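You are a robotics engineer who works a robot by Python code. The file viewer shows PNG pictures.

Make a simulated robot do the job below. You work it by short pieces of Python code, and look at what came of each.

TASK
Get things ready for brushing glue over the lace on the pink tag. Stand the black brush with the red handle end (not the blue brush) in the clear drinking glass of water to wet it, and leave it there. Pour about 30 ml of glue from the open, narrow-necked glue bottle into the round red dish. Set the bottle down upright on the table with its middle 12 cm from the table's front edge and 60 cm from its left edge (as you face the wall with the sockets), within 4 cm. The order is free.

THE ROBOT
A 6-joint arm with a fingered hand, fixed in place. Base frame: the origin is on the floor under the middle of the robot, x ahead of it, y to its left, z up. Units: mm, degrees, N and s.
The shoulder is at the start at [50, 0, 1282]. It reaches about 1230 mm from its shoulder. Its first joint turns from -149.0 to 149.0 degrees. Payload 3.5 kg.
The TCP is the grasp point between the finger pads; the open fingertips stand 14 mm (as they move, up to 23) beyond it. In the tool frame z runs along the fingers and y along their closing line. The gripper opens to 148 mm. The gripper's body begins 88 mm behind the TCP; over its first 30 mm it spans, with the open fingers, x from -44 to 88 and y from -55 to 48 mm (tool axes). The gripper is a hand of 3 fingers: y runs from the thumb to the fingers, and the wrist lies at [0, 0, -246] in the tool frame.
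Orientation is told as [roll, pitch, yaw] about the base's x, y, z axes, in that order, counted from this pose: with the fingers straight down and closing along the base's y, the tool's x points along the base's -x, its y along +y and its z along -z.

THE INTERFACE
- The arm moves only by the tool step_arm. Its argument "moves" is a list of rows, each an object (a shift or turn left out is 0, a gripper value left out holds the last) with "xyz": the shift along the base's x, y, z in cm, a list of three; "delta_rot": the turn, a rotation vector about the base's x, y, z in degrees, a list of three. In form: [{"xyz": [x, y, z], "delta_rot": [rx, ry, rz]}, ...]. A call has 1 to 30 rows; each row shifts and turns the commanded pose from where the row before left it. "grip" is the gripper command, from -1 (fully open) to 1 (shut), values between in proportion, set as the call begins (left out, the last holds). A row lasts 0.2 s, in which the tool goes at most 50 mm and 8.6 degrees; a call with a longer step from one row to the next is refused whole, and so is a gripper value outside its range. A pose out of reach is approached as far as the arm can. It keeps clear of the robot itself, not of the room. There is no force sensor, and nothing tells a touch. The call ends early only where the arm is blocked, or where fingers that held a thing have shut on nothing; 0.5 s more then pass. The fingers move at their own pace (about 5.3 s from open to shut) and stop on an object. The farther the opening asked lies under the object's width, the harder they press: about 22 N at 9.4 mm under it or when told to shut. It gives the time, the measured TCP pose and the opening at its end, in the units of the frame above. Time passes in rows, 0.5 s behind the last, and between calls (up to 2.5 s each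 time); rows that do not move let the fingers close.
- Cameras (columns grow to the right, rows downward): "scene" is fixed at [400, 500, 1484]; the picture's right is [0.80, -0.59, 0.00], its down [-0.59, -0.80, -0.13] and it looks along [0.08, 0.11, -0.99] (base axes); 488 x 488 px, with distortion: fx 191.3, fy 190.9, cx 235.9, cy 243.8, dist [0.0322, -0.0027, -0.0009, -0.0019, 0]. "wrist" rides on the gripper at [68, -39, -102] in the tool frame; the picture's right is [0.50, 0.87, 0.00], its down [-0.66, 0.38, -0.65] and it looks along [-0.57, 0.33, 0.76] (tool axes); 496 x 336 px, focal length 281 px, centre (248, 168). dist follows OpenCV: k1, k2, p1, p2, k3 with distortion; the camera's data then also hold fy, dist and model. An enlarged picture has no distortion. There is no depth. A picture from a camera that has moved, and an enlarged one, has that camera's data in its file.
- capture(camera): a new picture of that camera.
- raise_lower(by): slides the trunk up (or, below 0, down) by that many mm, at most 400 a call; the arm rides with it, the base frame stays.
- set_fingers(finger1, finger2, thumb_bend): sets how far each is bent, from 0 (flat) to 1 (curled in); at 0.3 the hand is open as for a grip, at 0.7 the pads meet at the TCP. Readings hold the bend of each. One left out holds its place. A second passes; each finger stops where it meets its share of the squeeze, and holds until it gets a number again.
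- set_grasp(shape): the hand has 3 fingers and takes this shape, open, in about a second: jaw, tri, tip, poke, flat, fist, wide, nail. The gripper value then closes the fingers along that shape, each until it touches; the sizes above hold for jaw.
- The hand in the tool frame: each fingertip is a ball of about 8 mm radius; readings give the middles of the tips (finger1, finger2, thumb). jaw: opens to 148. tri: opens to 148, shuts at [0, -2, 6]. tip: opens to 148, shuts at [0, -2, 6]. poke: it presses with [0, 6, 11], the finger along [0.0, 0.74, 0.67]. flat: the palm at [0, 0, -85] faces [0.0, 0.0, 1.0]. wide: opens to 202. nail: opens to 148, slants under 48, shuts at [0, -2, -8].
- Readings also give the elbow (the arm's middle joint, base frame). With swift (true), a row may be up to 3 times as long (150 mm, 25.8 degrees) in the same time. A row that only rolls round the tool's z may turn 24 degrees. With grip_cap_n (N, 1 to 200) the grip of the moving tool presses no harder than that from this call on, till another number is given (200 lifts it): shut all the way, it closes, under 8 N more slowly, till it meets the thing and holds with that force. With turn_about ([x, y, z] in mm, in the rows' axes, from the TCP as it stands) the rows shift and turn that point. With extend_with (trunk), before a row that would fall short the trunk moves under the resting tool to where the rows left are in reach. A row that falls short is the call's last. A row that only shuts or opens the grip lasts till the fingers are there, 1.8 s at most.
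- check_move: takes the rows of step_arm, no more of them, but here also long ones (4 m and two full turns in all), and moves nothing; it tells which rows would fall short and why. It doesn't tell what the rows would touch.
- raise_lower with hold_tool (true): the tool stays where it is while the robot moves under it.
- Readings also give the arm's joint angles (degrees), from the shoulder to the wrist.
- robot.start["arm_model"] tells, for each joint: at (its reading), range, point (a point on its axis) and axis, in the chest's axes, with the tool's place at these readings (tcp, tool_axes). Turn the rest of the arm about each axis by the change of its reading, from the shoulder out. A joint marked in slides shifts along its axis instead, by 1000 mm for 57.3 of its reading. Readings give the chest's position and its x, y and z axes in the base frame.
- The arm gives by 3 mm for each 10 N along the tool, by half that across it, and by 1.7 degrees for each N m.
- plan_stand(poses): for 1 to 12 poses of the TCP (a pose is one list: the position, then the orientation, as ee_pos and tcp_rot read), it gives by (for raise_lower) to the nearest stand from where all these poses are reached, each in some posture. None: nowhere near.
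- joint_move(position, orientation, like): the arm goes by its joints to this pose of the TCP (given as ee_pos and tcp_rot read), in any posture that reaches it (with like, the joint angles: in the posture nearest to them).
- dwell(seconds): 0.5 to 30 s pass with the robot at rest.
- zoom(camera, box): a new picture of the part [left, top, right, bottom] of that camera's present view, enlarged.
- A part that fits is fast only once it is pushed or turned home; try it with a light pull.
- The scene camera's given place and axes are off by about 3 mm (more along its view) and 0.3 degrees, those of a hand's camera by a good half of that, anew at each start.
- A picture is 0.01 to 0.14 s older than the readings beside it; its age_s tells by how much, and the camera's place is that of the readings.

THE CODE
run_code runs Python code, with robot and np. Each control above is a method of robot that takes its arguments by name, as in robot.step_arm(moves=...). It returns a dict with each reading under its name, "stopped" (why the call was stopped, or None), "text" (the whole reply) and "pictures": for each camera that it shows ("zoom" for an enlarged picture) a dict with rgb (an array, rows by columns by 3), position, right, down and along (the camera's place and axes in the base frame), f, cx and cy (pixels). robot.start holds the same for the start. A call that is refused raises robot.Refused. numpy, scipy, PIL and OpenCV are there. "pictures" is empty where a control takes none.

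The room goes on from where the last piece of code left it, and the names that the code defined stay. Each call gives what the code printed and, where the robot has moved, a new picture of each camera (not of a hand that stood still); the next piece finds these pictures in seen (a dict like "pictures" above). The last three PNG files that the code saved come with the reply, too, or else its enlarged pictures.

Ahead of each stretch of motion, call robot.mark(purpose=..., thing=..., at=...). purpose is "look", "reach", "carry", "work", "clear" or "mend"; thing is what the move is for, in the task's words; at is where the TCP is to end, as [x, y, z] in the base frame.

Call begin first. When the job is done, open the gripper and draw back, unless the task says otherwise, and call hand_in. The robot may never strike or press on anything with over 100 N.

Request:
begin()

```text
The code runs in /workdir/runs/start0.
time_s: 0.0
ee_pos: [637.9, 367.8, 1036.6]
tcp_rot: [0.0, 0.0, 0.0]
finger_gap: 147.9
shape: jaw
bend: [0.3, 0.3, 0.3]
fingertips: [[70.7, 40.7, 5.8], [-71.4, 40.9, 5.9], [-0.4, -82.6, 6.4]]
joint angles: [-32.1, 0.0, 7.1, 7.4, 0.0, -90.0, -57.9]
elbow: [551.9, 313.8, 1281.6]
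trunk travel left (down, up): [-797.0, 173.0]
chest position: [-0.6, 0.5, 1281.5]
chest axes: [[1.0, 0.0, 0.0], [0.0, 1.0, -0.0001], [0.0, 0.0001, 1.0]]
at 0 s; pictures: scene, wrist
```

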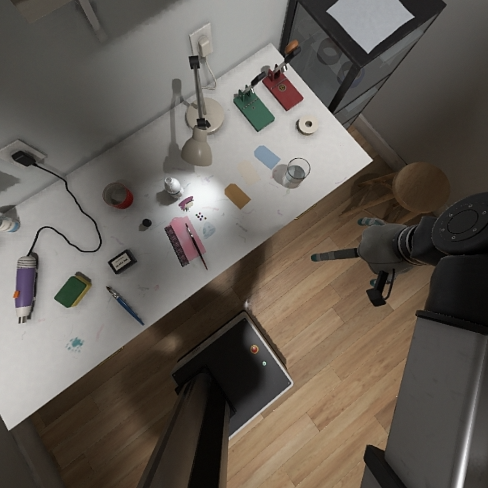

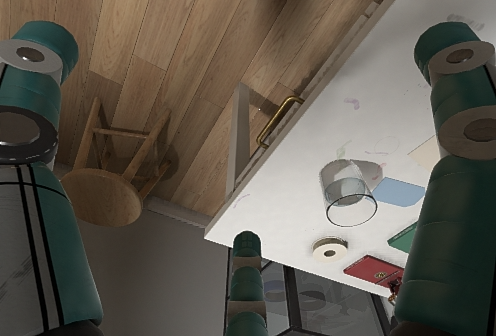

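```python
import json
from PIL import Image
for k,v in robot.start.items():
    if k!='pictures': print(k, v)
for c,p in robot.start['pictures'].items():
    print(c,{k:v for k,v in p.items() if k!='rgb'})
z1=robot.zoom(camera='scene',box=[90,150,230,290])
z2=robot.zoom(camera='scene',box=[220,80,380,240])
z3=robot.zoom(camera='scene',box=[0,0,488,488])
for z in (z1,z2,z3):
    print({k:v for k,v in z['pictures']['zoom'].items() if k!='rgb'}, z['pictures']['zoom']['rgb'].shape)
```

```text
stopped None
text time_s: 0.0
ee_pos: [637.9, 367.8, 1036.6]
tcp_rot: [0.0, 0.0, 0.0]
finger_gap: 147.9
shape: jaw
bend: [0.3, 0.3, 0.3]
fingertips: [[70.7, 40.7, 5.8], [-71.4, 40.9, 5.9], [-0.4, -82.6, 6.4]]
joint angles: [-32.1, 0.0, 7.1, 7.4, 0.0, -90.0, -57.9]
elbow: [551.9, 313.8, 1281.6]
trunk travel left (down, up): [-797.0, 173.0]
chest position: [-0.6, 0.5, 1281.5]
chest axes: [[1.0, 0.0, 0.0], [0.0, 1.0, -0.0001], [0.0, 0.0001, 1.0]]
time_s 0.0
ee_pos [637.9, 367.8, 1036.6]
tcp_rot [0.0, 0.0, 0.0]
finger_gap 147.9
shape jaw
bend [0.3, 0.3, 0.3]
fingertips [[70.7, 40.7, 5.8], [-71.4, 40.9, 5.9], [-0.4, -82.6, 6.4]]
joint angles [-32.1, 0.0, 7.1, 7.4, 0.0, -90.0, -57.9]
elbow [551.9, 313.8, 1281.6]
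trunk travel left (down, up) [-797.0, 173.0]
chest position [-0.6, 0.5, 1281.5]
chest axes [[1.0, 0.0, 0.0], [0.0, 1.0, -0.0001], [0.0, 0.0001, 1.0]]
arm_model {'at': [-32.1, 0.0, 7.07, 7.41, -0.01, -90.0, -57.9], 'range': [[-147.0, 147.0], [0.0, 0.0], [0.0, 16.0], [0.0, 16.0], [-164.0, 164.0], [-115.0, 115.0], [-172.0, 172.0]], 'point': [[50.0, -0.1, -109.9], [50.0, -0.2, 0.1], [425.6, 235.5, 0.1], [552.1, 314.8, 0.1], [552.1, 314.8, 0.1], [636.8, 367.9, 0.1], [636.8, 367.9, -64.9]], 'axis': [[0.0, 0.0001, -1.0], [0.0, 0.0, 0.0], [0.8471, 0.5314, 0.0001], [0.8471, 0.5314, 0.0001], [0.8471, 0.5314, 0.0001], [0.5314, -0.8471, 0.0001], [0.0002, -0.0001, -1.0]], 'slides': [False, False, True, True, False, False, False], 'tcp': [636.9, 367.9, -245.6], 'tool_axes': [[-1.0, 0.0, -0.0002], [0.0001, 1.0, -0.0001], [0.0002, -0.0001, -1.0]]}
scene {'position': array([ 400.,  500., 1484.]), 'right': array([ 0.8042, -0.5943,  0.    ]), 'down': array([-0.5892, -0.7972, -0.1315]), 'along': array([ 0.0782,  0.1058, -0.9913]), 'f': 191.3, 'cx': 235.9, 'cy': 243.8, 'fy': 190.9, 'dist': array([ 0.0322, -0.0027, -0.0009, -0.0019,  0.    ]), 'model': 'radial', 'age_s': 0.113}
wrist {'position': array([ 569.7,  329.5, 1137.9]), 'right': array([-4.993e-01,  8.664e-01,  4.000e-04]), 'down': array([0.6556, 0.3775, 0.654 ]), 'along': array([ 0.5665,  0.3267, -0.7565]), 'f': 281.3, 'cx': 248.0, 'cy': 168.0, 'age_s': 0.126}
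{'position': array([ 400.,  500., 1484.]), 'right': array([ 0.8042, -0.5943,  0.    ]), 'down': array([-0.5892, -0.7972, -0.1315]), 'along': array([ 0.0782,  0.1058, -0.9913]), 'f': 670.0, 'cx': 504.0, 'cy': 326.1, 'age_s': 0.113} (488, 488, 3)
{'position': array([ 400.,  500., 1484.]), 'right': array([ 0.8042, -0.5943,  0.    ]), 'down': array([-0.5892, -0.7972, -0.1315]), 'along': array([ 0.0782,  0.1058, -0.9913]), 'f': 590.3, 'cx': 49.0, 'cy': 496.8, 'age_s': 0.113} (488, 488, 3)
{'position': array([ 400.,  500., 1484.]), 'right': array([ 0.8042, -0.5943,  0.    ]), 'down': array([-0.5892, -0.7972, -0.1315]), 'along': array([ 0.0782,  0.1058, -0.9913]), 'f': 199.0, 'cx': 234.8, 'cy': 243.0, 'age_s': 0.113} (488, 488, 3)
at 0 s; pictures: 002_zoom.png, 003_zoom.png, 004_zoom.png
```

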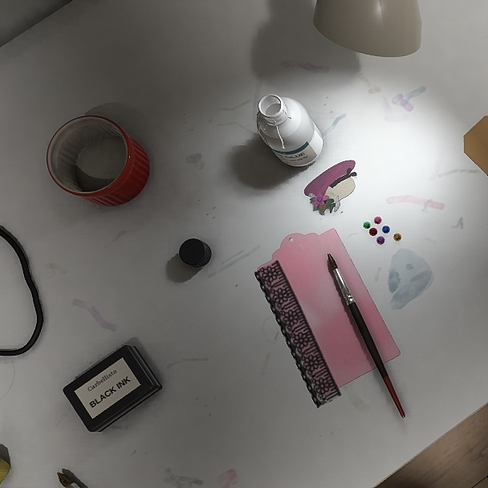

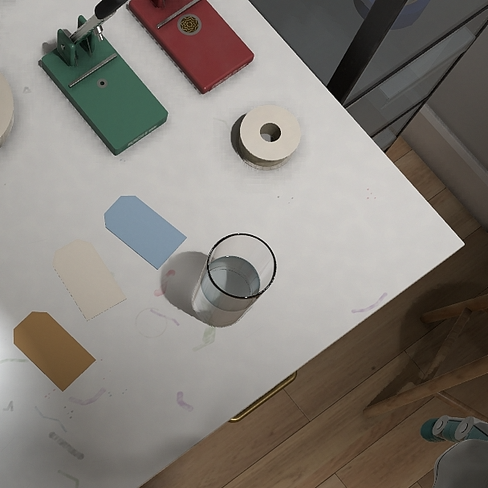

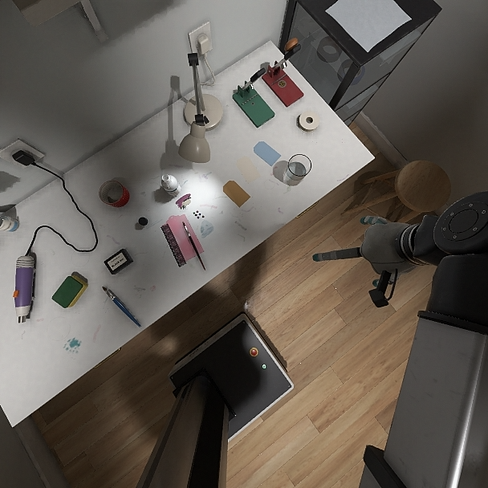

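```python
import cv2
from scipy.spatial.transform import Rotation as Rot
from scipy.optimize import least_squares
np.set_printoptions(precision=2,suppress=True,linewidth=160)
def ray(p,u,v):
    if 'dist' in p and p.get('dist') is not None:
        K=np.array([[p['f'],0,p['cx']],[0,p.get('fy',p['f']),p['cy']],[0,0,1]])
        x,y=cv2.undistortPoints(np.array([[[u,v]]],float),K,np.array(p['dist']))[0,0]
    else:
        x,y=(u-p['cx'])/p['f'],(v-p['cy'])/p['f']
    d=x*p['right']+y*p['down']+p['along']
    return np.array(p['position'],float),d/np.linalg.norm(d)
def onz(p,u,v,z):
    o,d=ray(p,u,v); return o+d*(z-o[2])/d[2]
def proj(p,P):
    q=np.atleast_2d(P)-p['position']
    c=np.stack([q@p['right'],q@p['down'],q@p['along']],1)
    if 'dist' in p and p.get('dist') is not None:
        K=np.array([[p['f'],0,p['cx']],[0,p.get('fy',p['f']),p['cy']],[0,0,1]])
        return cv2.projectPoints(c,np.zeros(3),np.zeros(3),K,np.array(p['dist']))[0][:,0]
    return np.stack([p['cx']+p['f']*c[:,0]/c[:,2],p['cy']+p['f']*c[:,1]/c[:,2]],1)
def tri(*rs):
    A=np.zeros((3,3));b=np.zeros(3)
    for o,d in rs:
        M=np.eye(3)-np.outer(d,d);A+=M;b+=M@o
    X=np.linalg.solve(A,b)
    return X,[round(float(np.linalg.norm(np.cross(X-o,d))),2) for o,d in rs]
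def zoom(c,box): return robot.zoom(camera=c,box=[int(round(b)) for b in box])['pictures']['zoom']
S0=robot.start['pictures']['scene'];W0=robot.start['pictures']['wrist']
Z1=z1['pictures']['zoom'];Z2=z2['pictures']['zoom'];Z3=z3['pictures']['zoom']
wa=zoom('wrist',[190,130,440,300])
wb=zoom('wrist',[305,145,435,233])
sa=zoom('scene',[245,130,326,211])
print(wa['rgb'].shape, wb['rgb'].shape)
```

```text
(336, 496, 3) (336, 496, 3)
at 0 s; pictures: 005_zoom.png, 006_zoom.png, 007_zoom.png
```

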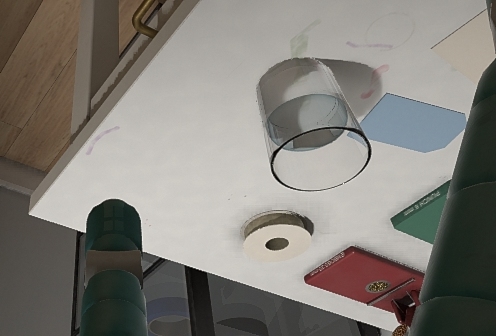

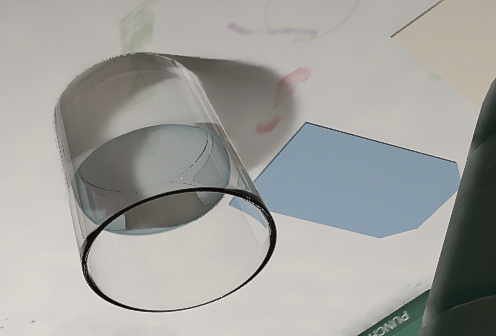

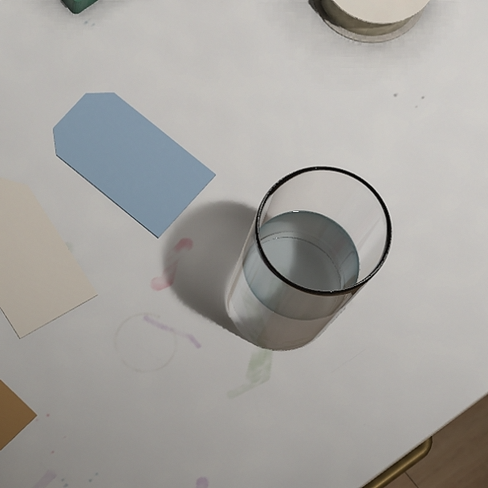

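```python
print('blue corner',tri(ray(sa,159,237),ray(wb,306.5,123)))
print('blue corner2',tri(ray(sa,215.5,175),ray(wb,229,204)))
print('blue c3',tri(ray(sa,114,93),ray(wb,381,238)))
print('cream corner',tri(ray(sa,97.5,295),ray(wb,391,37)))
print('table corner',tri(ray(Z2,464.5,243),ray(wa,29,214)))
print('tape top',tri(ray(Z2,270,132),ray(wa,277,244.5)))
print('rim centre~',tri(ray(sa,324,230.5),ray(wb,179,249)))
sb=zoom('scene',[140,160,221,241])
sc=zoom('scene',[85,160,166,241])
sd=zoom('scene',[150,200,231,281])
```

```text
blue corner (array([755.59, 738.46, 744.17]), [1.38, 1.38])
blue corner2 (array([819.36, 753.18, 738.76]), [0.42, 0.42])
blue c3 (array([795.41, 840.1 , 744.9 ]), [1.07, 1.07])
cream corner (array([697.06, 730.23, 744.16]), [1.15, 1.15])
table corner (array([1120.17,  524.3 ,  733.92]), [0.07, 0.07])
tape top (array([990.45, 798.75, 760.89]), [0.2, 0.2])
rim centre~ (array([793.11, 654.32, 834.64]), [1.68, 1.68])
at 0 s; pictures: 008_zoom.png, 009_zoom.png, 010_zoom.png
```

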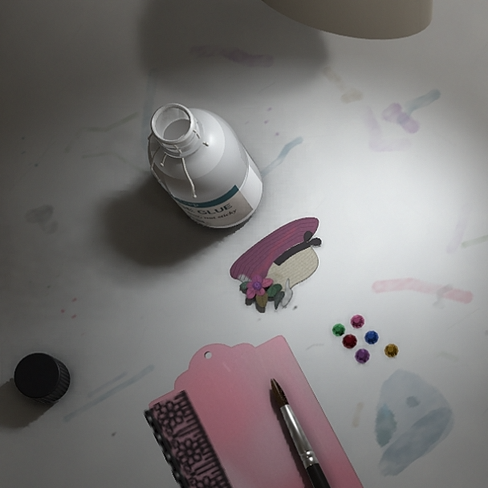

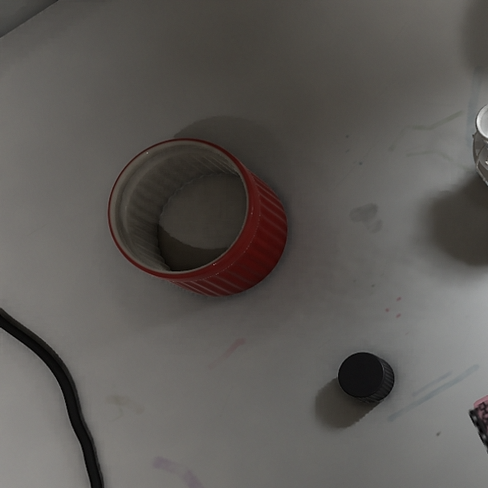

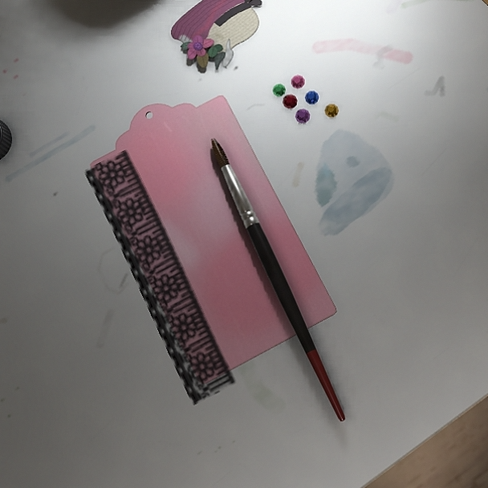

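```python
ZT=740
for n,(p,u,v) in dict(fr=(Z2,464.5,243),fl=(Z3,12,427),left2=(Z3,0,405),br=(Z3,272,40),f1=(sd,363,487),f2=(sd,487,394),
  tip=(sd,213,139),fer0=(sd,226,165),fer1=(sd,252,225),red0=(sd,311,351),end=(sd,342.5,420),cap=(sc,372,380),lampbase=(Z3,204,113)).items():
    print(n,onz(p,u,v,ZT+ (4 if n in('tip','fer0','fer1','red0','end') else 0)))
se=zoom('scene',[0,360,81,441])
sf=zoom('scene',[140,40,280,180])
sg=zoom('scene',[0,230,160,390])
```

```text
fr [1114.41  524.07  740.  ]
fl [-513.86  522.78  740.  ]
left2 [-514.68  607.05  740.  ]
br [1120.06 1201.27  740.  ]
f1 [296.06 521.74 740.  ]
f2 [394.11 522.26 740.  ]
tip [347.9  763.42 744.  ]
fer0 [344.87 743.98 744.  ]
fer1 [335.85 701.11 744.  ]
red0 [319.59 611.31 744.  ]
end [310.47 563.53 744.  ]
cap [228.38 851.42 740.  ]
lampbase [ 678.27 1090.47  740.  ]
at 0 s; pictures: 011_zoom.png, 012_zoom.png, 013_zoom.png
```

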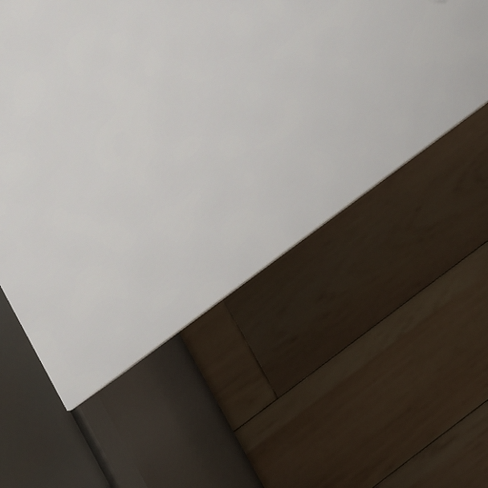

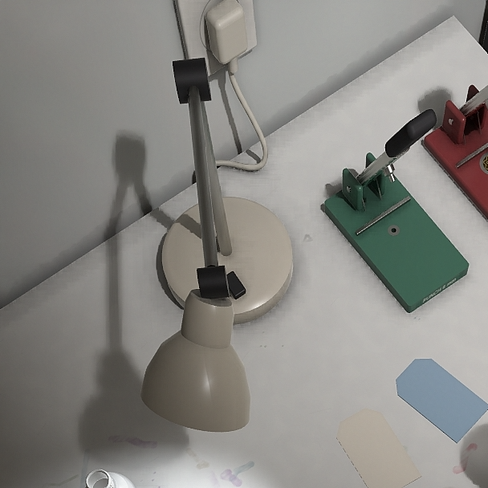

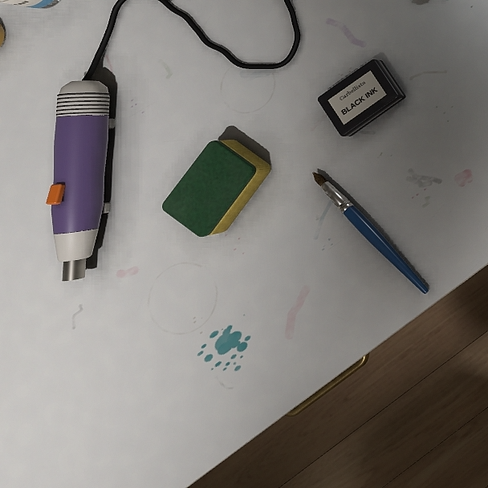

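```python
print(onz(se,69,411,ZT),onz(se,0,285,ZT),onz(se,487,101,ZT))
from PIL import ImageDraw
def ortho(ps,x0,x1,y0,y1,z,s=1.0,grid=100):
    xs=np.arange(x0,x1,1/s);ys=np.arange(y1,y0,-1/s)
    X,Y=np.meshgrid(xs,ys);P=np.stack([X.ravel(),Y.ravel(),np.full(X.size,z)],1)
    out=np.zeros(X.shape+(3,),np.uint8)
    for p in ps:
        uv=proj(p,P).reshape(X.shape+(2,)).astype(np.float32)
        im=cv2.remap(np.ascontiguousarray(p['rgb']),uv[...,0],uv[...,1],cv2.INTER_LINEAR)
        h,w=p['rgb'].shape[:2]
        m=(uv[...,0]>=0)&(uv[...,0]<w-1)&(uv[...,1]>=0)&(uv[...,1]<h-1)&(((P-p['position'])@p['along']).reshape(X.shape)>0)
        out[m]=im[m]
    I=Image.fromarray(out);d=ImageDraw.Draw(I)
    for x in np.arange(np.ceil(x0/grid)*grid,x1,grid):
        d.line([((x-x0)*s,0),((x-x0)*s,I.size[1])],fill=(255,255,0),width=1);d.text(((x-x0)*s+2,2),str(int(x)),fill=(255,0,0))
    for y in np.arange(np.ceil(y0/grid)*grid,y1,grid):
        d.line([(0,(y1-y)*s),(I.size[0],(y1-y)*s)],fill=(255,255,0),width=1);d.text((2,(y1-y)*s+2),str(int(y)),fill=(255,0,0))
    return I
ortho([Z3,Z1,Z2,sf,sg,sa,sb,sc,sd],-200,1000,450,1250,ZT,1.0).save('map.png')
```

```text
[-512.93  521.59  740.  ] [-513.83  602.07  740.  ] [-242.14  521.53  740.  ]
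at 0 s; pictures: map.png
```

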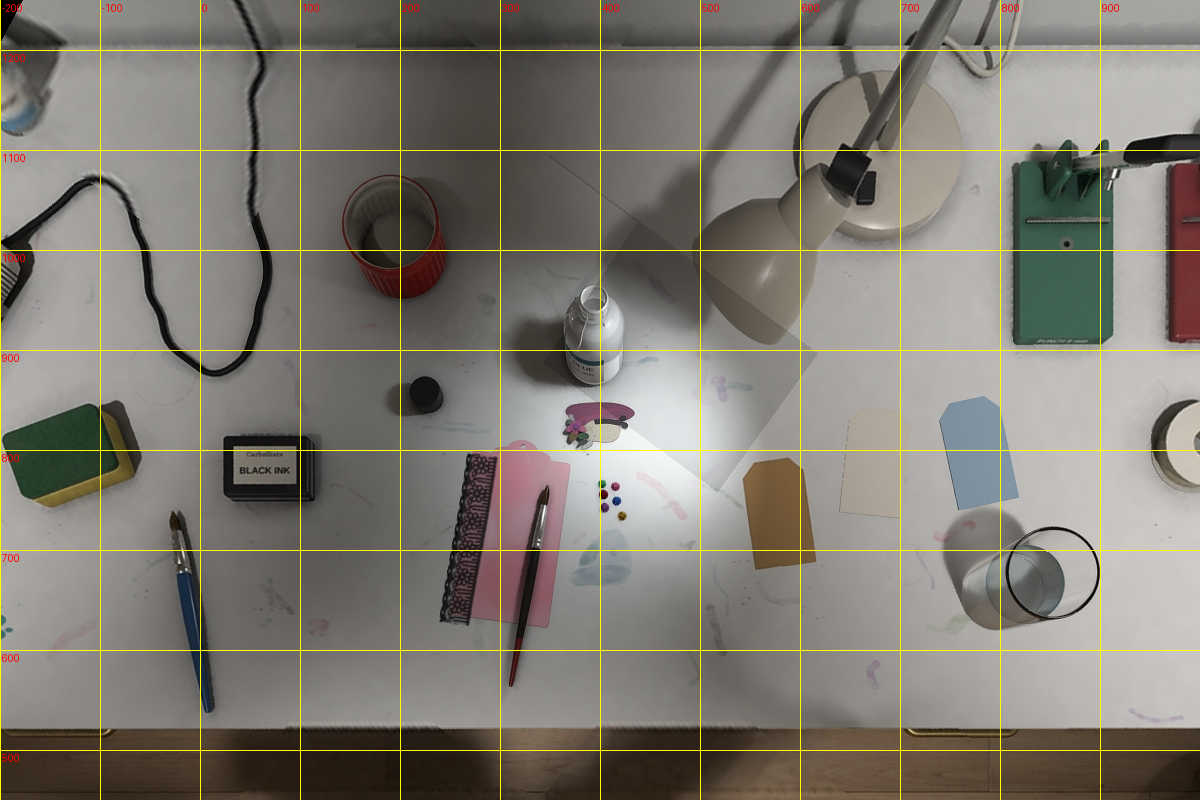

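```python
def show(p,name,scale=2,gamma=1.0,pts=None,crop=None,lines=None):
    im=(255*(p['rgb']/255.)**gamma).astype(np.uint8)
    x0=y0=0
    if crop: x0,y0,x1,y1=crop; im=im[y0:y1,x0:x1]
    im=cv2.resize(im,None,fx=scale,fy=scale,interpolation=cv2.INTER_CUBIC)
    I=Image.fromarray(im);d=ImageDraw.Draw(I)
    if pts is not None:
        for u,v in proj(p,np.array(pts)):
            u=(u-x0+.5)*scale-.5;v=(v-y0+.5)*scale-.5
            d.ellipse([u-1,v-1,u+1,v+1],fill=(0,255,0))
    I.save(name);return I
show(sb,'b.png',6,0.8,crop=(130,90,290,250))
show(sc,'d.png',5,0.55,crop=(100,120,300,310))
sh=zoom('scene',[300,170,488,358]);show(sh,'h.png',2,0.6)
def row(x=0,y=0,z=0,r=(0,0,0)): return {'xyz':[x/10,y/10,z/10],'delta_rot':list(map(float,r))}
print(robot.check_move(moves=[row(z=-20)]*12)['text'])
print(robot.check_move(moves=[row(z=20)]*8)['text'])
print(robot.plan_stand(poses=[[325,640,755,0,0,79]]))
```

```text
would fall short: row 1, 2, 3, 4, 5, 6, 7, 8, 9, 10, 11, 12 (row 1: the arm can't take that pose from this posture; short by 20.0 mm and 0.0 degrees; no clear posture reaches the last pose from here; with extend_with the robot looks for a place from which the rows are in reach)
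fingertips at the last pose, as now bent (base frame): [[566.0, 409.0, 791.0], [708.0, 409.0, 791.0], [637.0, 286.0, 791.0]]
would fall short: row 1, 2, 3, 4, 5, 6, 7, 8 (row 1: the arm can't take that pose from this posture; short by 20.0 mm and 0.0 degrees; no clear posture reaches the last pose from here; with extend_with the robot looks for a place from which the rows are in reach)
fingertips at the last pose, as now bent (base frame): [[566.0, 409.0, 1191.0], [708.0, 409.0, 1191.0], [637.0, 286.0, 1191.0]]
{'stopped': None, 'text': 'by: None', 'by': None, 'pictures': {}}
at 0 s; pictures: scene, wrist, b.png, d.png, h.png
```

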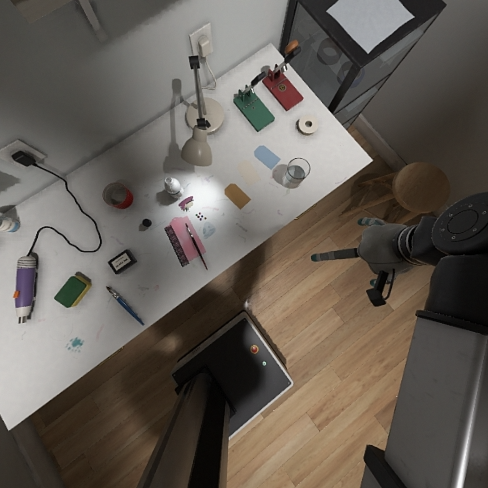

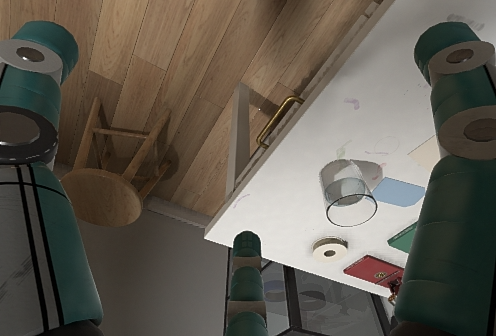

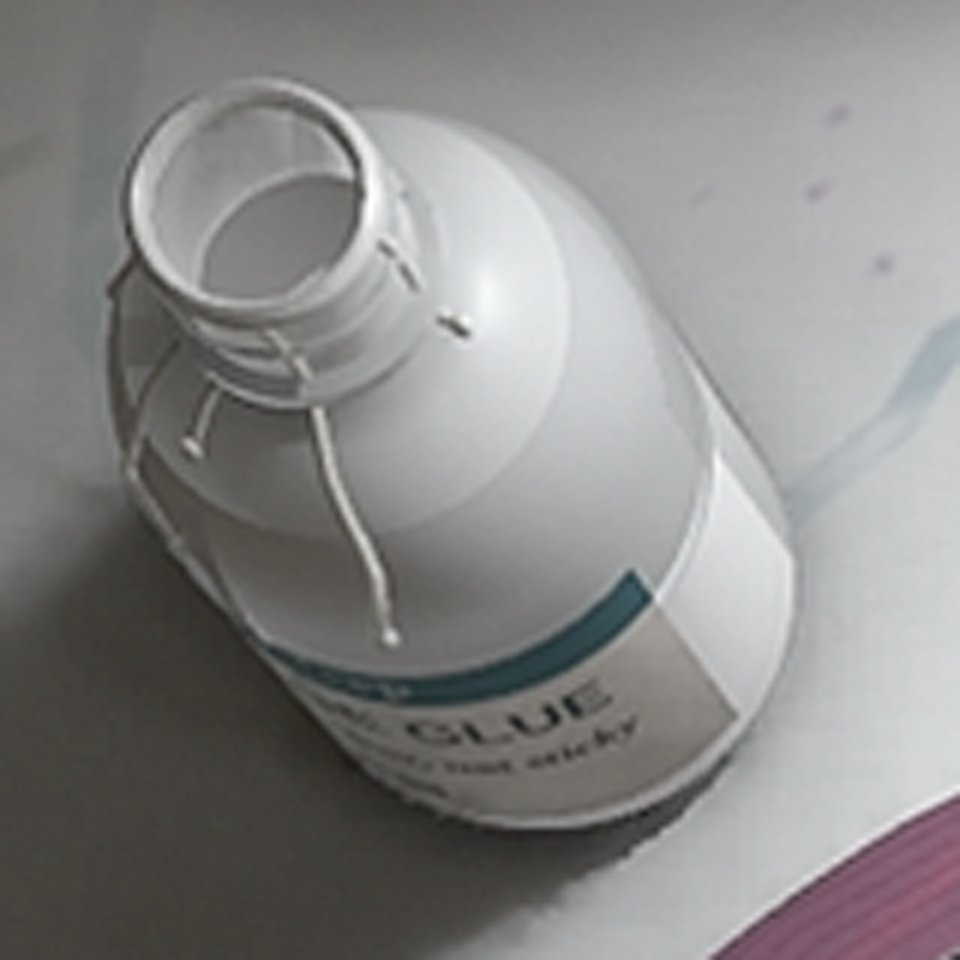

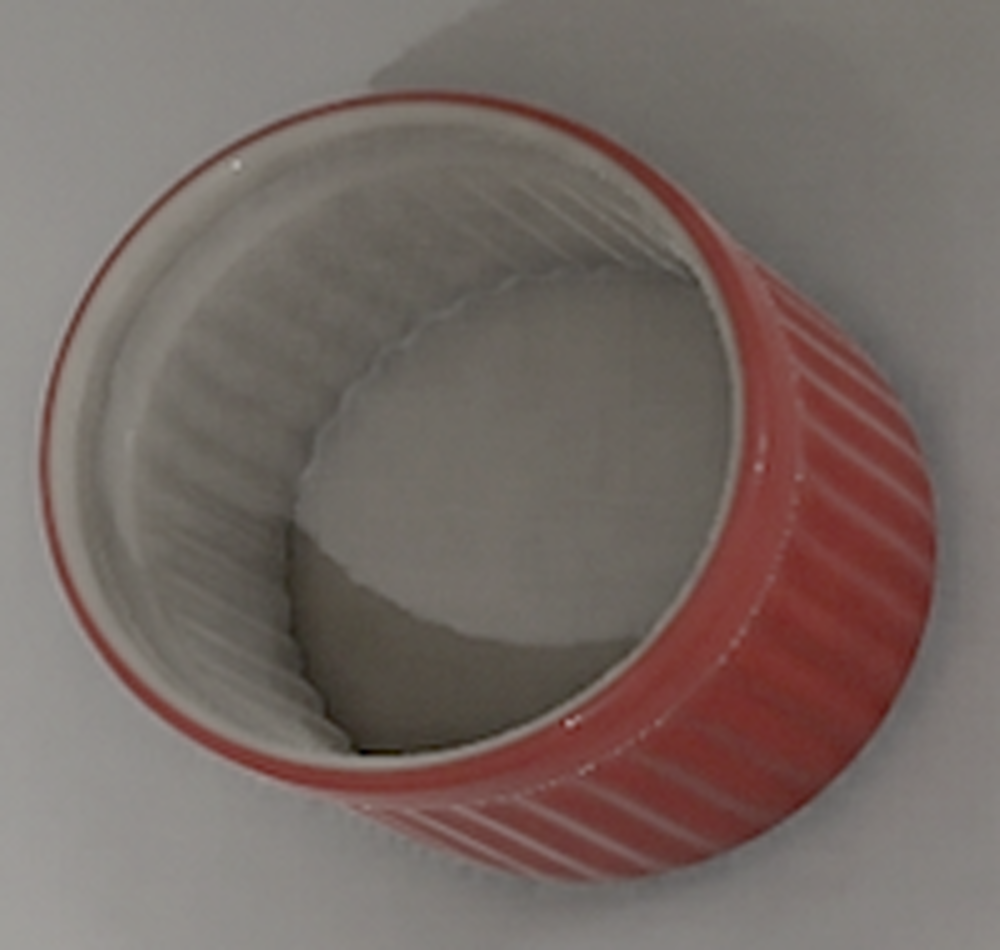

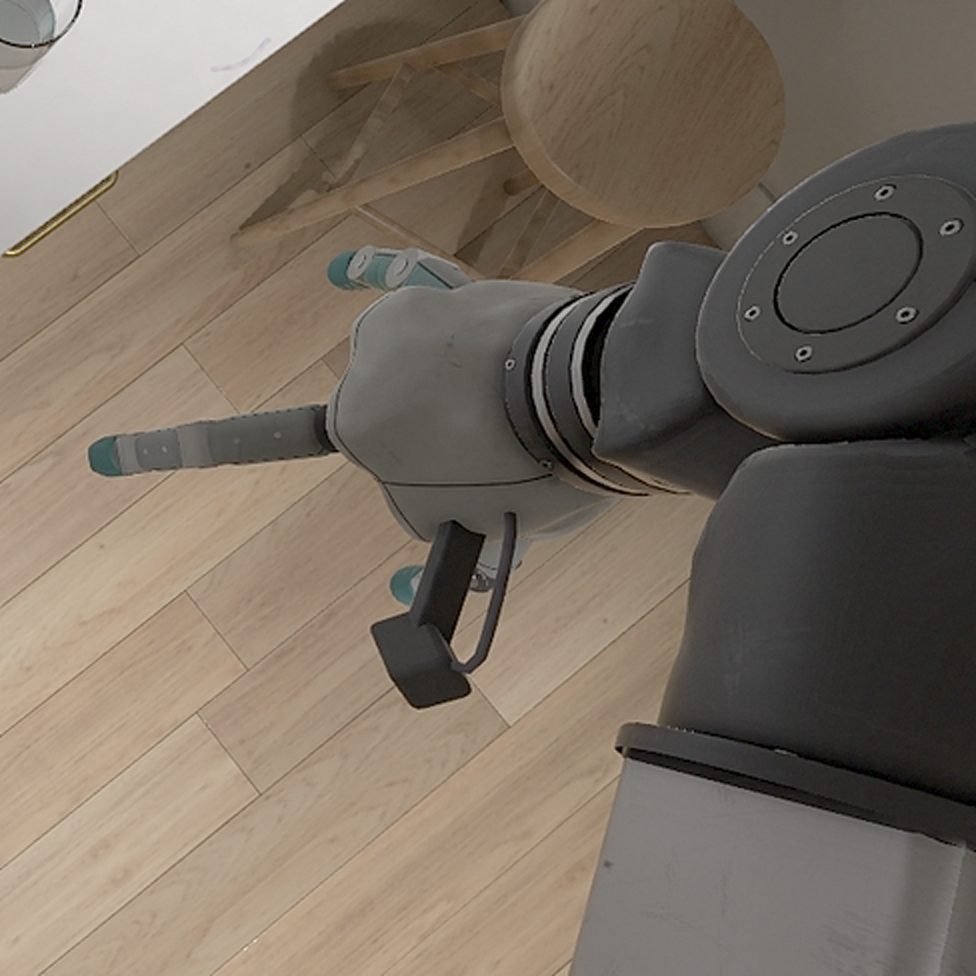

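```python
for dz in (-1,-3,-6):
    print(dz,robot.check_move(moves=[row(z=dz)]*6)['text'])
print(robot.plan_stand(poses=[[325,640,1036.6,0,0,79]]))
print(robot.plan_stand(poses=[[325,640,786.6,0,0,79]]))
R0=np.diag([-1.,1,-1])
def Rtool(rpy): return Rot.from_euler('xyz',rpy,degrees=True).as_matrix()@R0
def rpy(R): return Rot.from_matrix(R@R0).as_euler('xyz',degrees=True)
def rv(v): return Rot.from_rotvec(np.radians(v)).as_matrix()
def circ(c,r,n=60,a0=0,a1=360):
    a=np.radians(np.linspace(a0,a1,n));return np.stack([c[0]+r*np.cos(a),c[1]+r*np.sin(a),np.full(n,c[2])],1)
def unc(pts,crop,s): return [((u+.5)/s-.5+crop[0],(v+.5)/s-.5+crop[1]) for u,v in pts]
def fitc(p,pts,z):
    Q=np.array([onz(p,u,v,z) for u,v in pts])
    f=least_squares(lambda x:np.hypot(Q[:,0]-x[0],Q[:,1]-x[1])-x[2],[Q[:,0].mean(),Q[:,1].mean(),30]);return f.x,np.abs(f.fun).max().round(2)
b_mouth=unc([(262,75),(190,97),(140,155),(126,215),(150,280),(235,323),(320,302),(372,250),(386,190),(360,120),(320,88)],(130,90),6)
b_base=unc([(400,795),(470,822),(550,830),(640,812),(720,755),(770,680),(795,590)],(130,90),6)
print('bottle base',fitc(sb,b_base,ZT+2))
for z in (830,840,850): print('mouth',z,fitc(sb,b_mouth,z))
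b_sh=unc([(380,107),(480,135),(545,210),(571,310),(545,415),(470,500),(340,541),(230,522),(150,460),(108,360)],(130,90),6)
for z in (790,800,810,820): print('shoulder',z,fitc(sb,b_sh,z))
d_base=unc([(520,878),(600,884),(700,866),(800,810),(880,720),(925,620),(936,530)],(100,120),5)
d_rim=unc([(430,89),(300,113),(180,190),(85,310),(40,470),(80,630),(190,745),(560,113),(670,185)],(100,120),5)
d_rimin=unc([(430,101),(300,125),(185,200),(95,318),(51,470),(90,620),(200,725),(370,769),(560,720),(690,590),(746,420),(715,275),(650,190),(550,125)],(100,120),5)
d_floor=unc([(620,264),(540,272),(460,298),(385,350),(322,430),(290,520),(290,620),(330,715)],(100,120),5)
print('dish base',fitc(sc,d_base,ZT+1))
for z in (780,790,800): print('rim',z,fitc(sc,d_rim,z),fitc(sc,d_rimin,z))
for z in (742,746,750): print('floor',z,fitc(sc,d_floor,z))
g_rim=[(324,167),(285,179),(258,215),(265,262),(295,288),(330,294),(370,276),(391,235),(380,195),(355,174)]
for z in (825,835,845): print('g rim',z,fitc(sa,g_rim,z))
print('g base',fitc(sa,[(226,300),(232,322),(250,342),(280,351),(310,341),(328,322)],ZT+1))
```

```text
-1 would fall short: row 3, 6 (row 3: the arm can't take that pose from this posture; short by 3.0 mm and 0.0 degrees; no clear posture reaches the last pose from here; with extend_with the robot looks for a place from which the rows are in reach)
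fingertips at the last pose, as now bent (base frame): [[566.0, 409.0, 1025.0], [708.0, 409.0, 1025.0], [637.0, 286.0, 1025.0]]
-3 would fall short: row 3, 5 (row 3: the arm can't take that pose from this posture; short by 3.0 mm and 0.0 degrees; no clear posture reaches the last pose from here; with extend_with the robot looks for a place from which the rows are in reach)
fingertips at the last pose, as now bent (base frame): [[566.0, 409.0, 1013.0], [708.0, 409.0, 1013.0], [637.0, 286.0, 1013.0]]
-6 would fall short: row 1, 2, 3, 4, 5, 6 (row 1: the arm can't take that pose from this posture; short by 6.0 mm and 0.0 degrees; no clear posture reaches the last pose from here; with extend_with the robot looks for a place from which the rows are in reach)
fingertips at the last pose, as now bent (base frame): [[566.0, 409.0, 995.0], [708.0, 409.0, 995.0], [637.0, 286.0, 995.0]]
{'stopped': None, 'text': 'by: 0.0', 'by': 0.0, 'pictures': {}}
{'stopped': None, 'text': 'by: None', 'by': None, 'pictures': {}}
bottle base (array([393.97, 892.97,  28.  ]), np.float64(0.32))
mouth 830 (array([394.62, 897.02,  12.92]), np.float64(0.3))
mouth 840 (array([394.71, 890.95,  12.73]), np.float64(0.29))
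mouth 850 (array([394.79, 884.88,  12.53]), np.float64(0.29))
shoulder 790 (array([393.79, 904.89,  24.43]), np.float64(0.48))
shoulder 800 (array([393.88, 899.05,  24.08]), np.float64(0.48))
shoulder 810 (array([393.97, 893.22,  23.73]), np.float64(0.47))
shoulder 820 (array([394.06, 887.39,  23.38]), np.float64(0.46))
dish base (array([202.41, 994.61,  43.57]), np.float64(0.28))
rim 780 (array([201.43, 997.76,  46.32]), np.float64(0.6)) (array([201.07, 999.03,  43.79]), np.float64(0.98))
rim 790 (array([204.25, 990.69,  45.66]), np.float64(0.59)) (array([203.9 , 991.94,  43.17]), np.float64(0.96))
rim 800 (array([207.07, 983.61,  45.  ]), np.float64(0.58)) (array([206.72, 984.85,  42.55]), np.float64(0.95))
floor 742 (array([201.58, 998.58,  39.18]), np.float64(0.18))
floor 746 (array([202.65, 995.89,  38.97]), np.float64(0.17))
floor 750 (array([203.72, 993.21,  38.75]), np.float64(0.17))
g rim 825 (array([801.01, 656.95,  40.93]), np.float64(1.26))
g rim 835 (array([794.93, 654.57,  40.31]), np.float64(1.24))
g rim 845 (array([788.84, 652.19,  39.68]), np.float64(1.22))
g base (array([795.82, 655.63,  35.74]), np.float64(0.64))
at 0 s; pictures: scene, wrist
```

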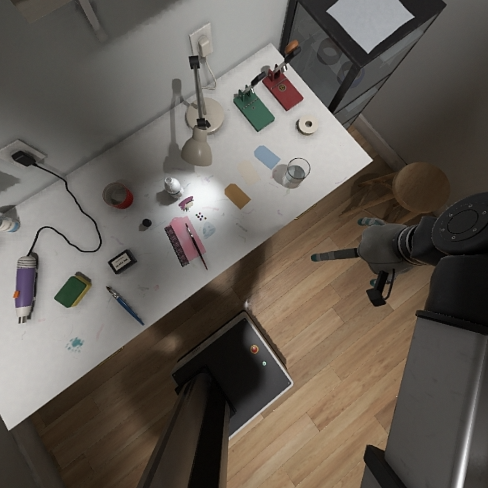

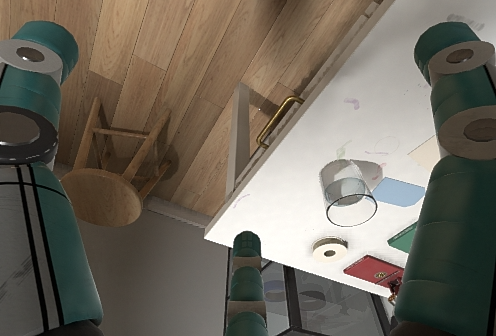

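```python
LW=245.6
st=robot.start
def upd(r,pr=True):
    global st
    st=r
    if pr: print({k:r[k] for k in ('stopped','time_s','ee_pos','tcp_rot','finger_gap','bend','fingertips','joint angles','chest position')})
    return r
def cur():
    R=Rtool(st['tcp_rot']);P=np.array(st['ee_pos'],float);return P,R,P-LW*R[:,2]
def ik(P,R):
    W=P-LW*R[:,2];az=np.degrees(np.arctan2(W[1],W[0]-50));r=np.hypot(W[0]-50,W[1])
    M=rv([0,0,-az])@R;z=M[:,2]
    j6=-np.degrees(np.arccos(np.clip(z[0],-1,1)));j5=np.degrees(np.arctan2(z[1],-z[2]))
    N=rv([j5,0,0])@rv([0,-(j6+90),0]);x=N.T@M[:,0]
    j7=-(np.degrees(np.arctan2(x[1],x[0]))-90);j7=(j7+180)%360-180
    return np.array([-az,r,W[2],j5,j6,j7])
def rows_of(poses):
    out=[]
    for (P0,Ra),(P1,Rb) in zip(poses[:-1],poses[1:]):
        out.append({'xyz':[float(v) for v in (P1-P0)/10],'delta_rot':[float(v) for v in np.degrees(Rot.from_matrix(Rb@Ra.T).as_rotvec())]})
    return out
def ease(n,a=0.3):
    t=(np.arange(n)+.5)/n;v=np.minimum(1,np.minimum(t,1-t)/a);v=np.sin(v*np.pi/2);return np.r_[0,np.cumsum(v)/v.sum()]
def wpath(P1,R1,n,start=None):
    P0,Ra,Wa=start or cur();Wb=np.array(P1,float)-LW*R1[:,2];Wb[2]=Wa[2]
    w=Rot.from_matrix(R1@Ra.T).as_rotvec();ps=[]
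    for s in ease(n):
        R=Rot.from_rotvec(w*s).as_matrix()@Ra;ps.append((Wa+(Wb-Wa)*s+LW*R[:,2],R))
    return ps
def lim(rows): return max(np.linalg.norm(r['xyz'])*10 for r in rows),max(np.linalg.norm(r['delta_rot']) for r in rows)
print(ik(*cur()[:2]))
Btip=np.array([347.9,763.4,745]);Bend=np.array([310.5,563.5,744]);bd=(Bend-Btip)/np.linalg.norm(Bend-Btip)
G=Btip+bd*132
Rg=Rtool([0,0,79.4])
Pg=G+4*Rg[:,1]
ps=wpath([Pg[0],Pg[1],0],Rg,14);rows=rows_of(ps);print(lim(rows),ik(*ps[-1]),Pg)
ck=robot.check_move(moves=rows)['text'];print(ck)
if 'would fall short: row' not in ck:
    robot.mark(purpose='reach',thing='black brush with the red handle end',at=[float(Pg[0]),float(Pg[1]),745.])
    upd(robot.set_grasp(shape='nail'))
    upd(robot.step_arm(moves=rows,grip=0.62))
```

```text
[ -32.03  693.47 1282.2     0.    -90.    -57.97]
(np.float64(37.81751850165329), np.float64(7.233349112648945)) [ -66.97  689.34 1282.2     0.    -90.   -102.43] [319.69 634.39 744.35]
every row is in reach
fingertips at the last pose, as now bent (base frame): [[265.0, 572.0, 1031.0], [291.0, 712.0, 1031.0], [399.0, 620.0, 1031.0]]
{'stopped': None, 'time_s': 0.9, 'ee_pos': [637.9, 367.8, 1036.6], 'tcp_rot': [0.0, 0.0, 0.0], 'finger_gap': 147.9, 'bend': [0.3, 0.3, 0.3], 'fingertips': [[70.7, 40.7, 5.8], [-71.4, 40.9, 5.9], [-0.4, -82.6, 6.4]], 'joint angles': [-32.1, 0.0, 7.1, 7.4, 0.0, -90.0, -57.9], 'chest position': [-0.6, 0.5, 1281.5]}
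{'stopped': None, 'time_s': 4.1, 'ee_pos': [317.3, 634.7, 1037.1], 'tcp_rot': [0.2, -0.1, 79.3], 'finger_gap': 27.3, 'bend': [0.68, 0.68, 0.56], 'fingertips': [[19.3, 10.9, -8.6], [-17.7, 11.0, -8.2], [0.0, -21.5, -8.7]], 'joint angles': [-67.1, 0.0, 7.0, 7.3, 0.1, -90.1, -102.1], 'chest position': [-0.6, 0.5, 1281.5]}
at 4 s; pictures: scene, wrist
```

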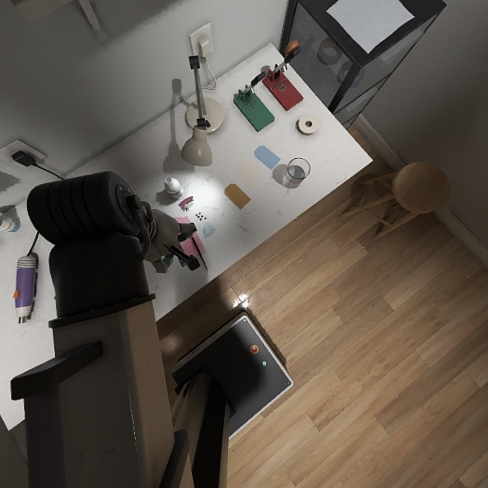

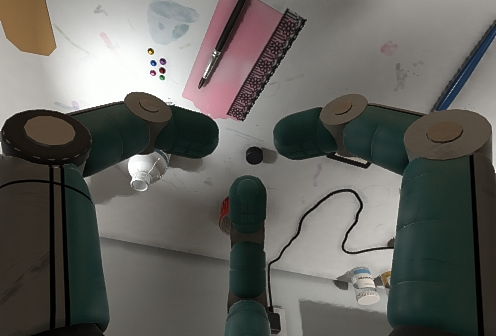

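```python
W1=seen['wrist'];S1=seen['scene']
w1a=zoom('wrist',[130,0,320,129]);w1b=zoom('wrist',[100,130,200,198]);w1c=zoom('wrist',[0,0,496,336])
show(w1a,'a.png',2);show(w1b,'b.png',2);show(W1,'c.png',2,0.7)
for t in (0.4,0.5,0.6,0.7,0.8,0.9):
    L=np.array([400,500,1484])+t*np.array([160,480,-744]);print(L,proj(W1,L))
```

```text
[ 464.   692.  1186.4] [[-2410.4  1797.7]]
[ 480.  740. 1112.] [[-282.83  387.  ]]
[ 496.   788.  1037.6] [[-89.89 259.06]]
[512.  836.  963.2] [[-17.55 211.1 ]]
[528.  884.  888.8] [[ 20.33 185.98]]
[544.  932.  814.4] [[ 43.65 170.52]]
at 4 s; pictures: a.png, b.png, c.png
```

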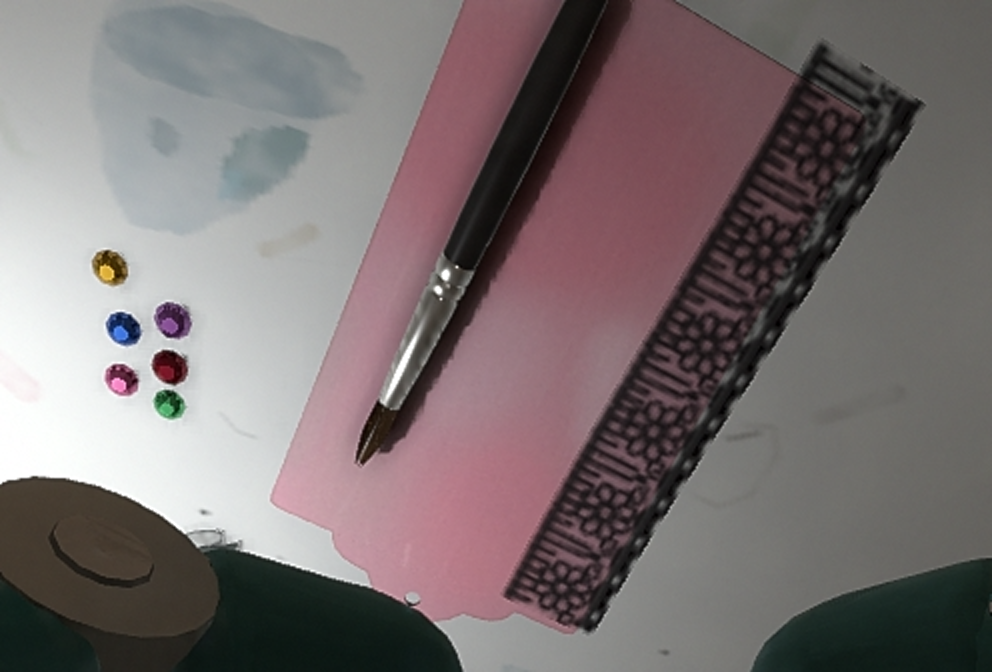

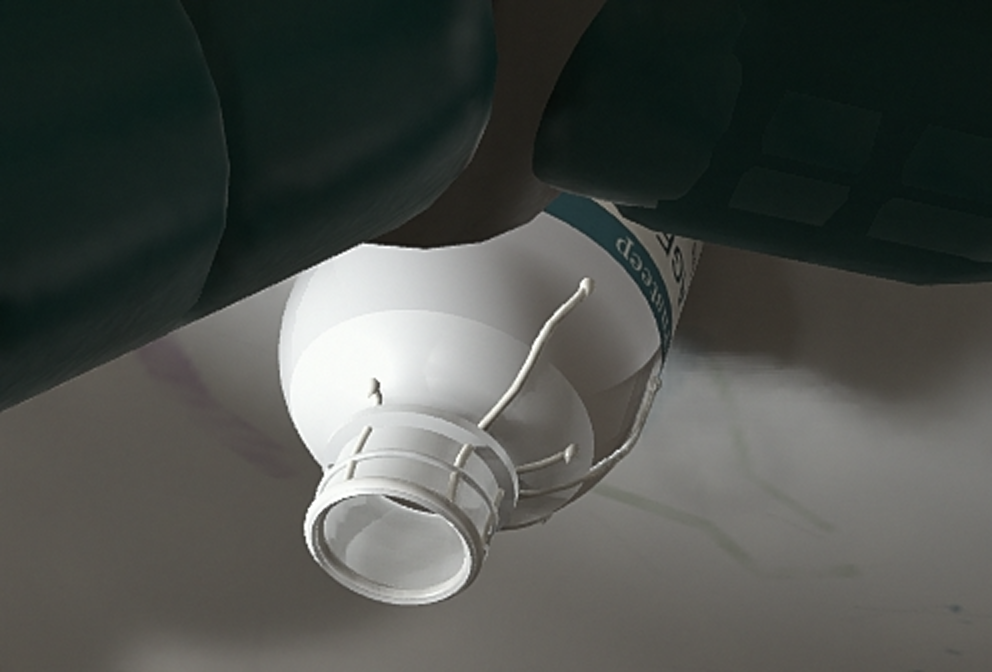

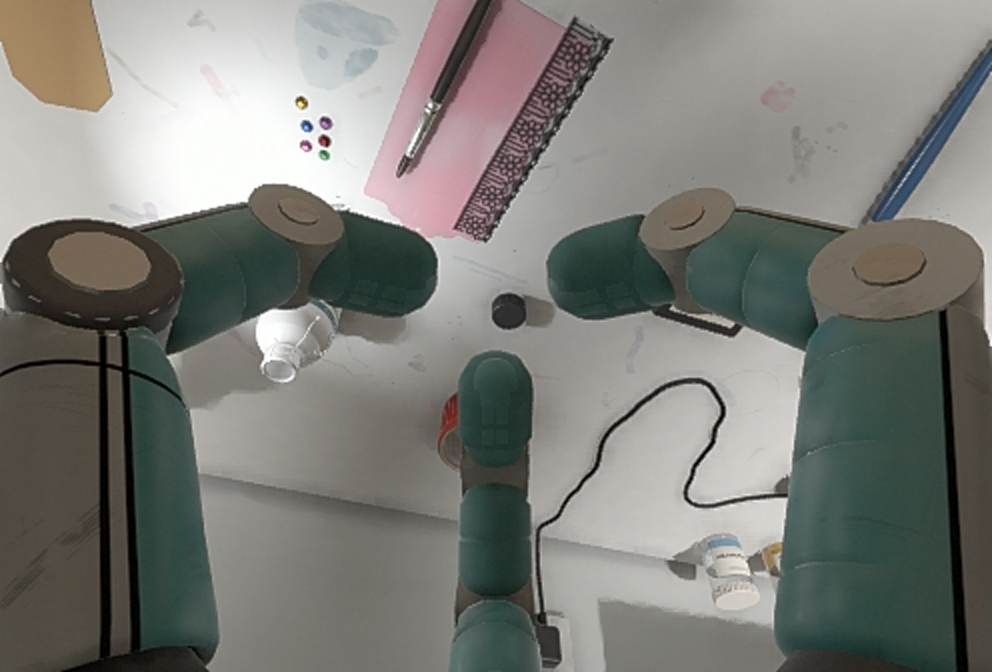

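```python
def h(u,v,s=2): return ((u+.5)/s-.5,(v+.5)/s-.5)
for n,a,b in [('corner',(223,95),(271,499)),('hole',(149,115),(412,598)),('yellow',(331.5,110),(110,268)),('green',(279,90),(169,404)),('purple',(303,116),(173,320)),('tip',(213,139),(361,464))]:
    print(n,tri(ray(sd,*a),ray(w1a,*h(*b))),onz(sd,*a,741),onz(w1a,*h(*b),741))
print('mouth',tri(ray(sb,*unc([(256,199)],(130,90),6)[0]),ray(w1b,*h(393,545))))
print('drip',tri(ray(sb,*unc([(388,636)],(130,90),6)[0]),ray(w1b,*h(586,287))))
upd(robot.raise_lower(by=-240))
```

```text
corner (array([371.94, 785.04, 736.91]), [2.67, 2.67]) [369.95 785.18 741.  ] [373.73 780.97 741.  ]
hole (array([324.2 , 805.78, 732.12]), [2.39, 2.39]) [322.84 803.06 741.  ] [326.84 799.46 741.  ]
yellow (array([423.13, 729.45, 747.5 ]), [2.83, 2.83]) [421.92 734.06 741.  ] [425.74 729.56 741.  ]
green (array([403.65, 762.57, 744.07]), [2.82, 2.82]) [401.77 765.9  741.  ] [405.9  761.77 741.  ]
purple (array([405.93, 738.06, 745.89]), [2.68, 2.68]) [404.4  741.94 741.  ] [408.18 737.85 741.  ]
tip (array([349.5 , 763.55, 740.  ]), [2.22, 2.22]) [347.69 764.49 741.  ] [351.32 761.68 741.  ]
mouth (array([396.86, 890.13, 839.49]), [2.36, 2.36])
drip (array([380.98, 867.42, 798.42]), [2.38, 2.38])
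{'stopped': None, 'time_s': 7.2, 'ee_pos': [318.0, 635.7, 794.4], 'tcp_rot': [0.3, -0.1, 79.2], 'finger_gap': 27.5, 'bend': [0.68, 0.68, 0.56], 'fingertips': [[19.3, 10.9, -8.6], [-19.1, 10.8, -8.0], [0.0, -21.5, -8.7]], 'joint angles': [-67.1, 0.0, 7.0, 7.3, 0.2, -90.0, -102.1], 'chest position': [0.2, -0.1, 1040.0]}
at 7 s; pictures: scene, wrist
```

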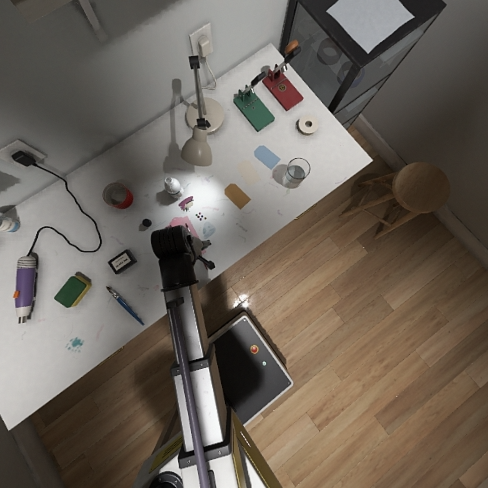

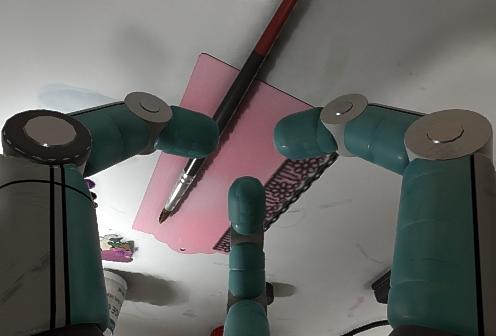

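```python
W2=seen['wrist'];S2=seen['scene'];st2=st
w2a=zoom('wrist',[160,0,350,129]);w2b=zoom('wrist',[90,150,280,279])
show(w2a,'a.png',2,.7);show(w2b,'b.png',2)
ortho([W2,w2a,w2b],250,400,550,820,745,4,grid=50).save('c.png')
print(W2['position'])
```

```text
[343.6 562.4 898. ]
at 7 s; pictures: a.png, b.png, c.png
```

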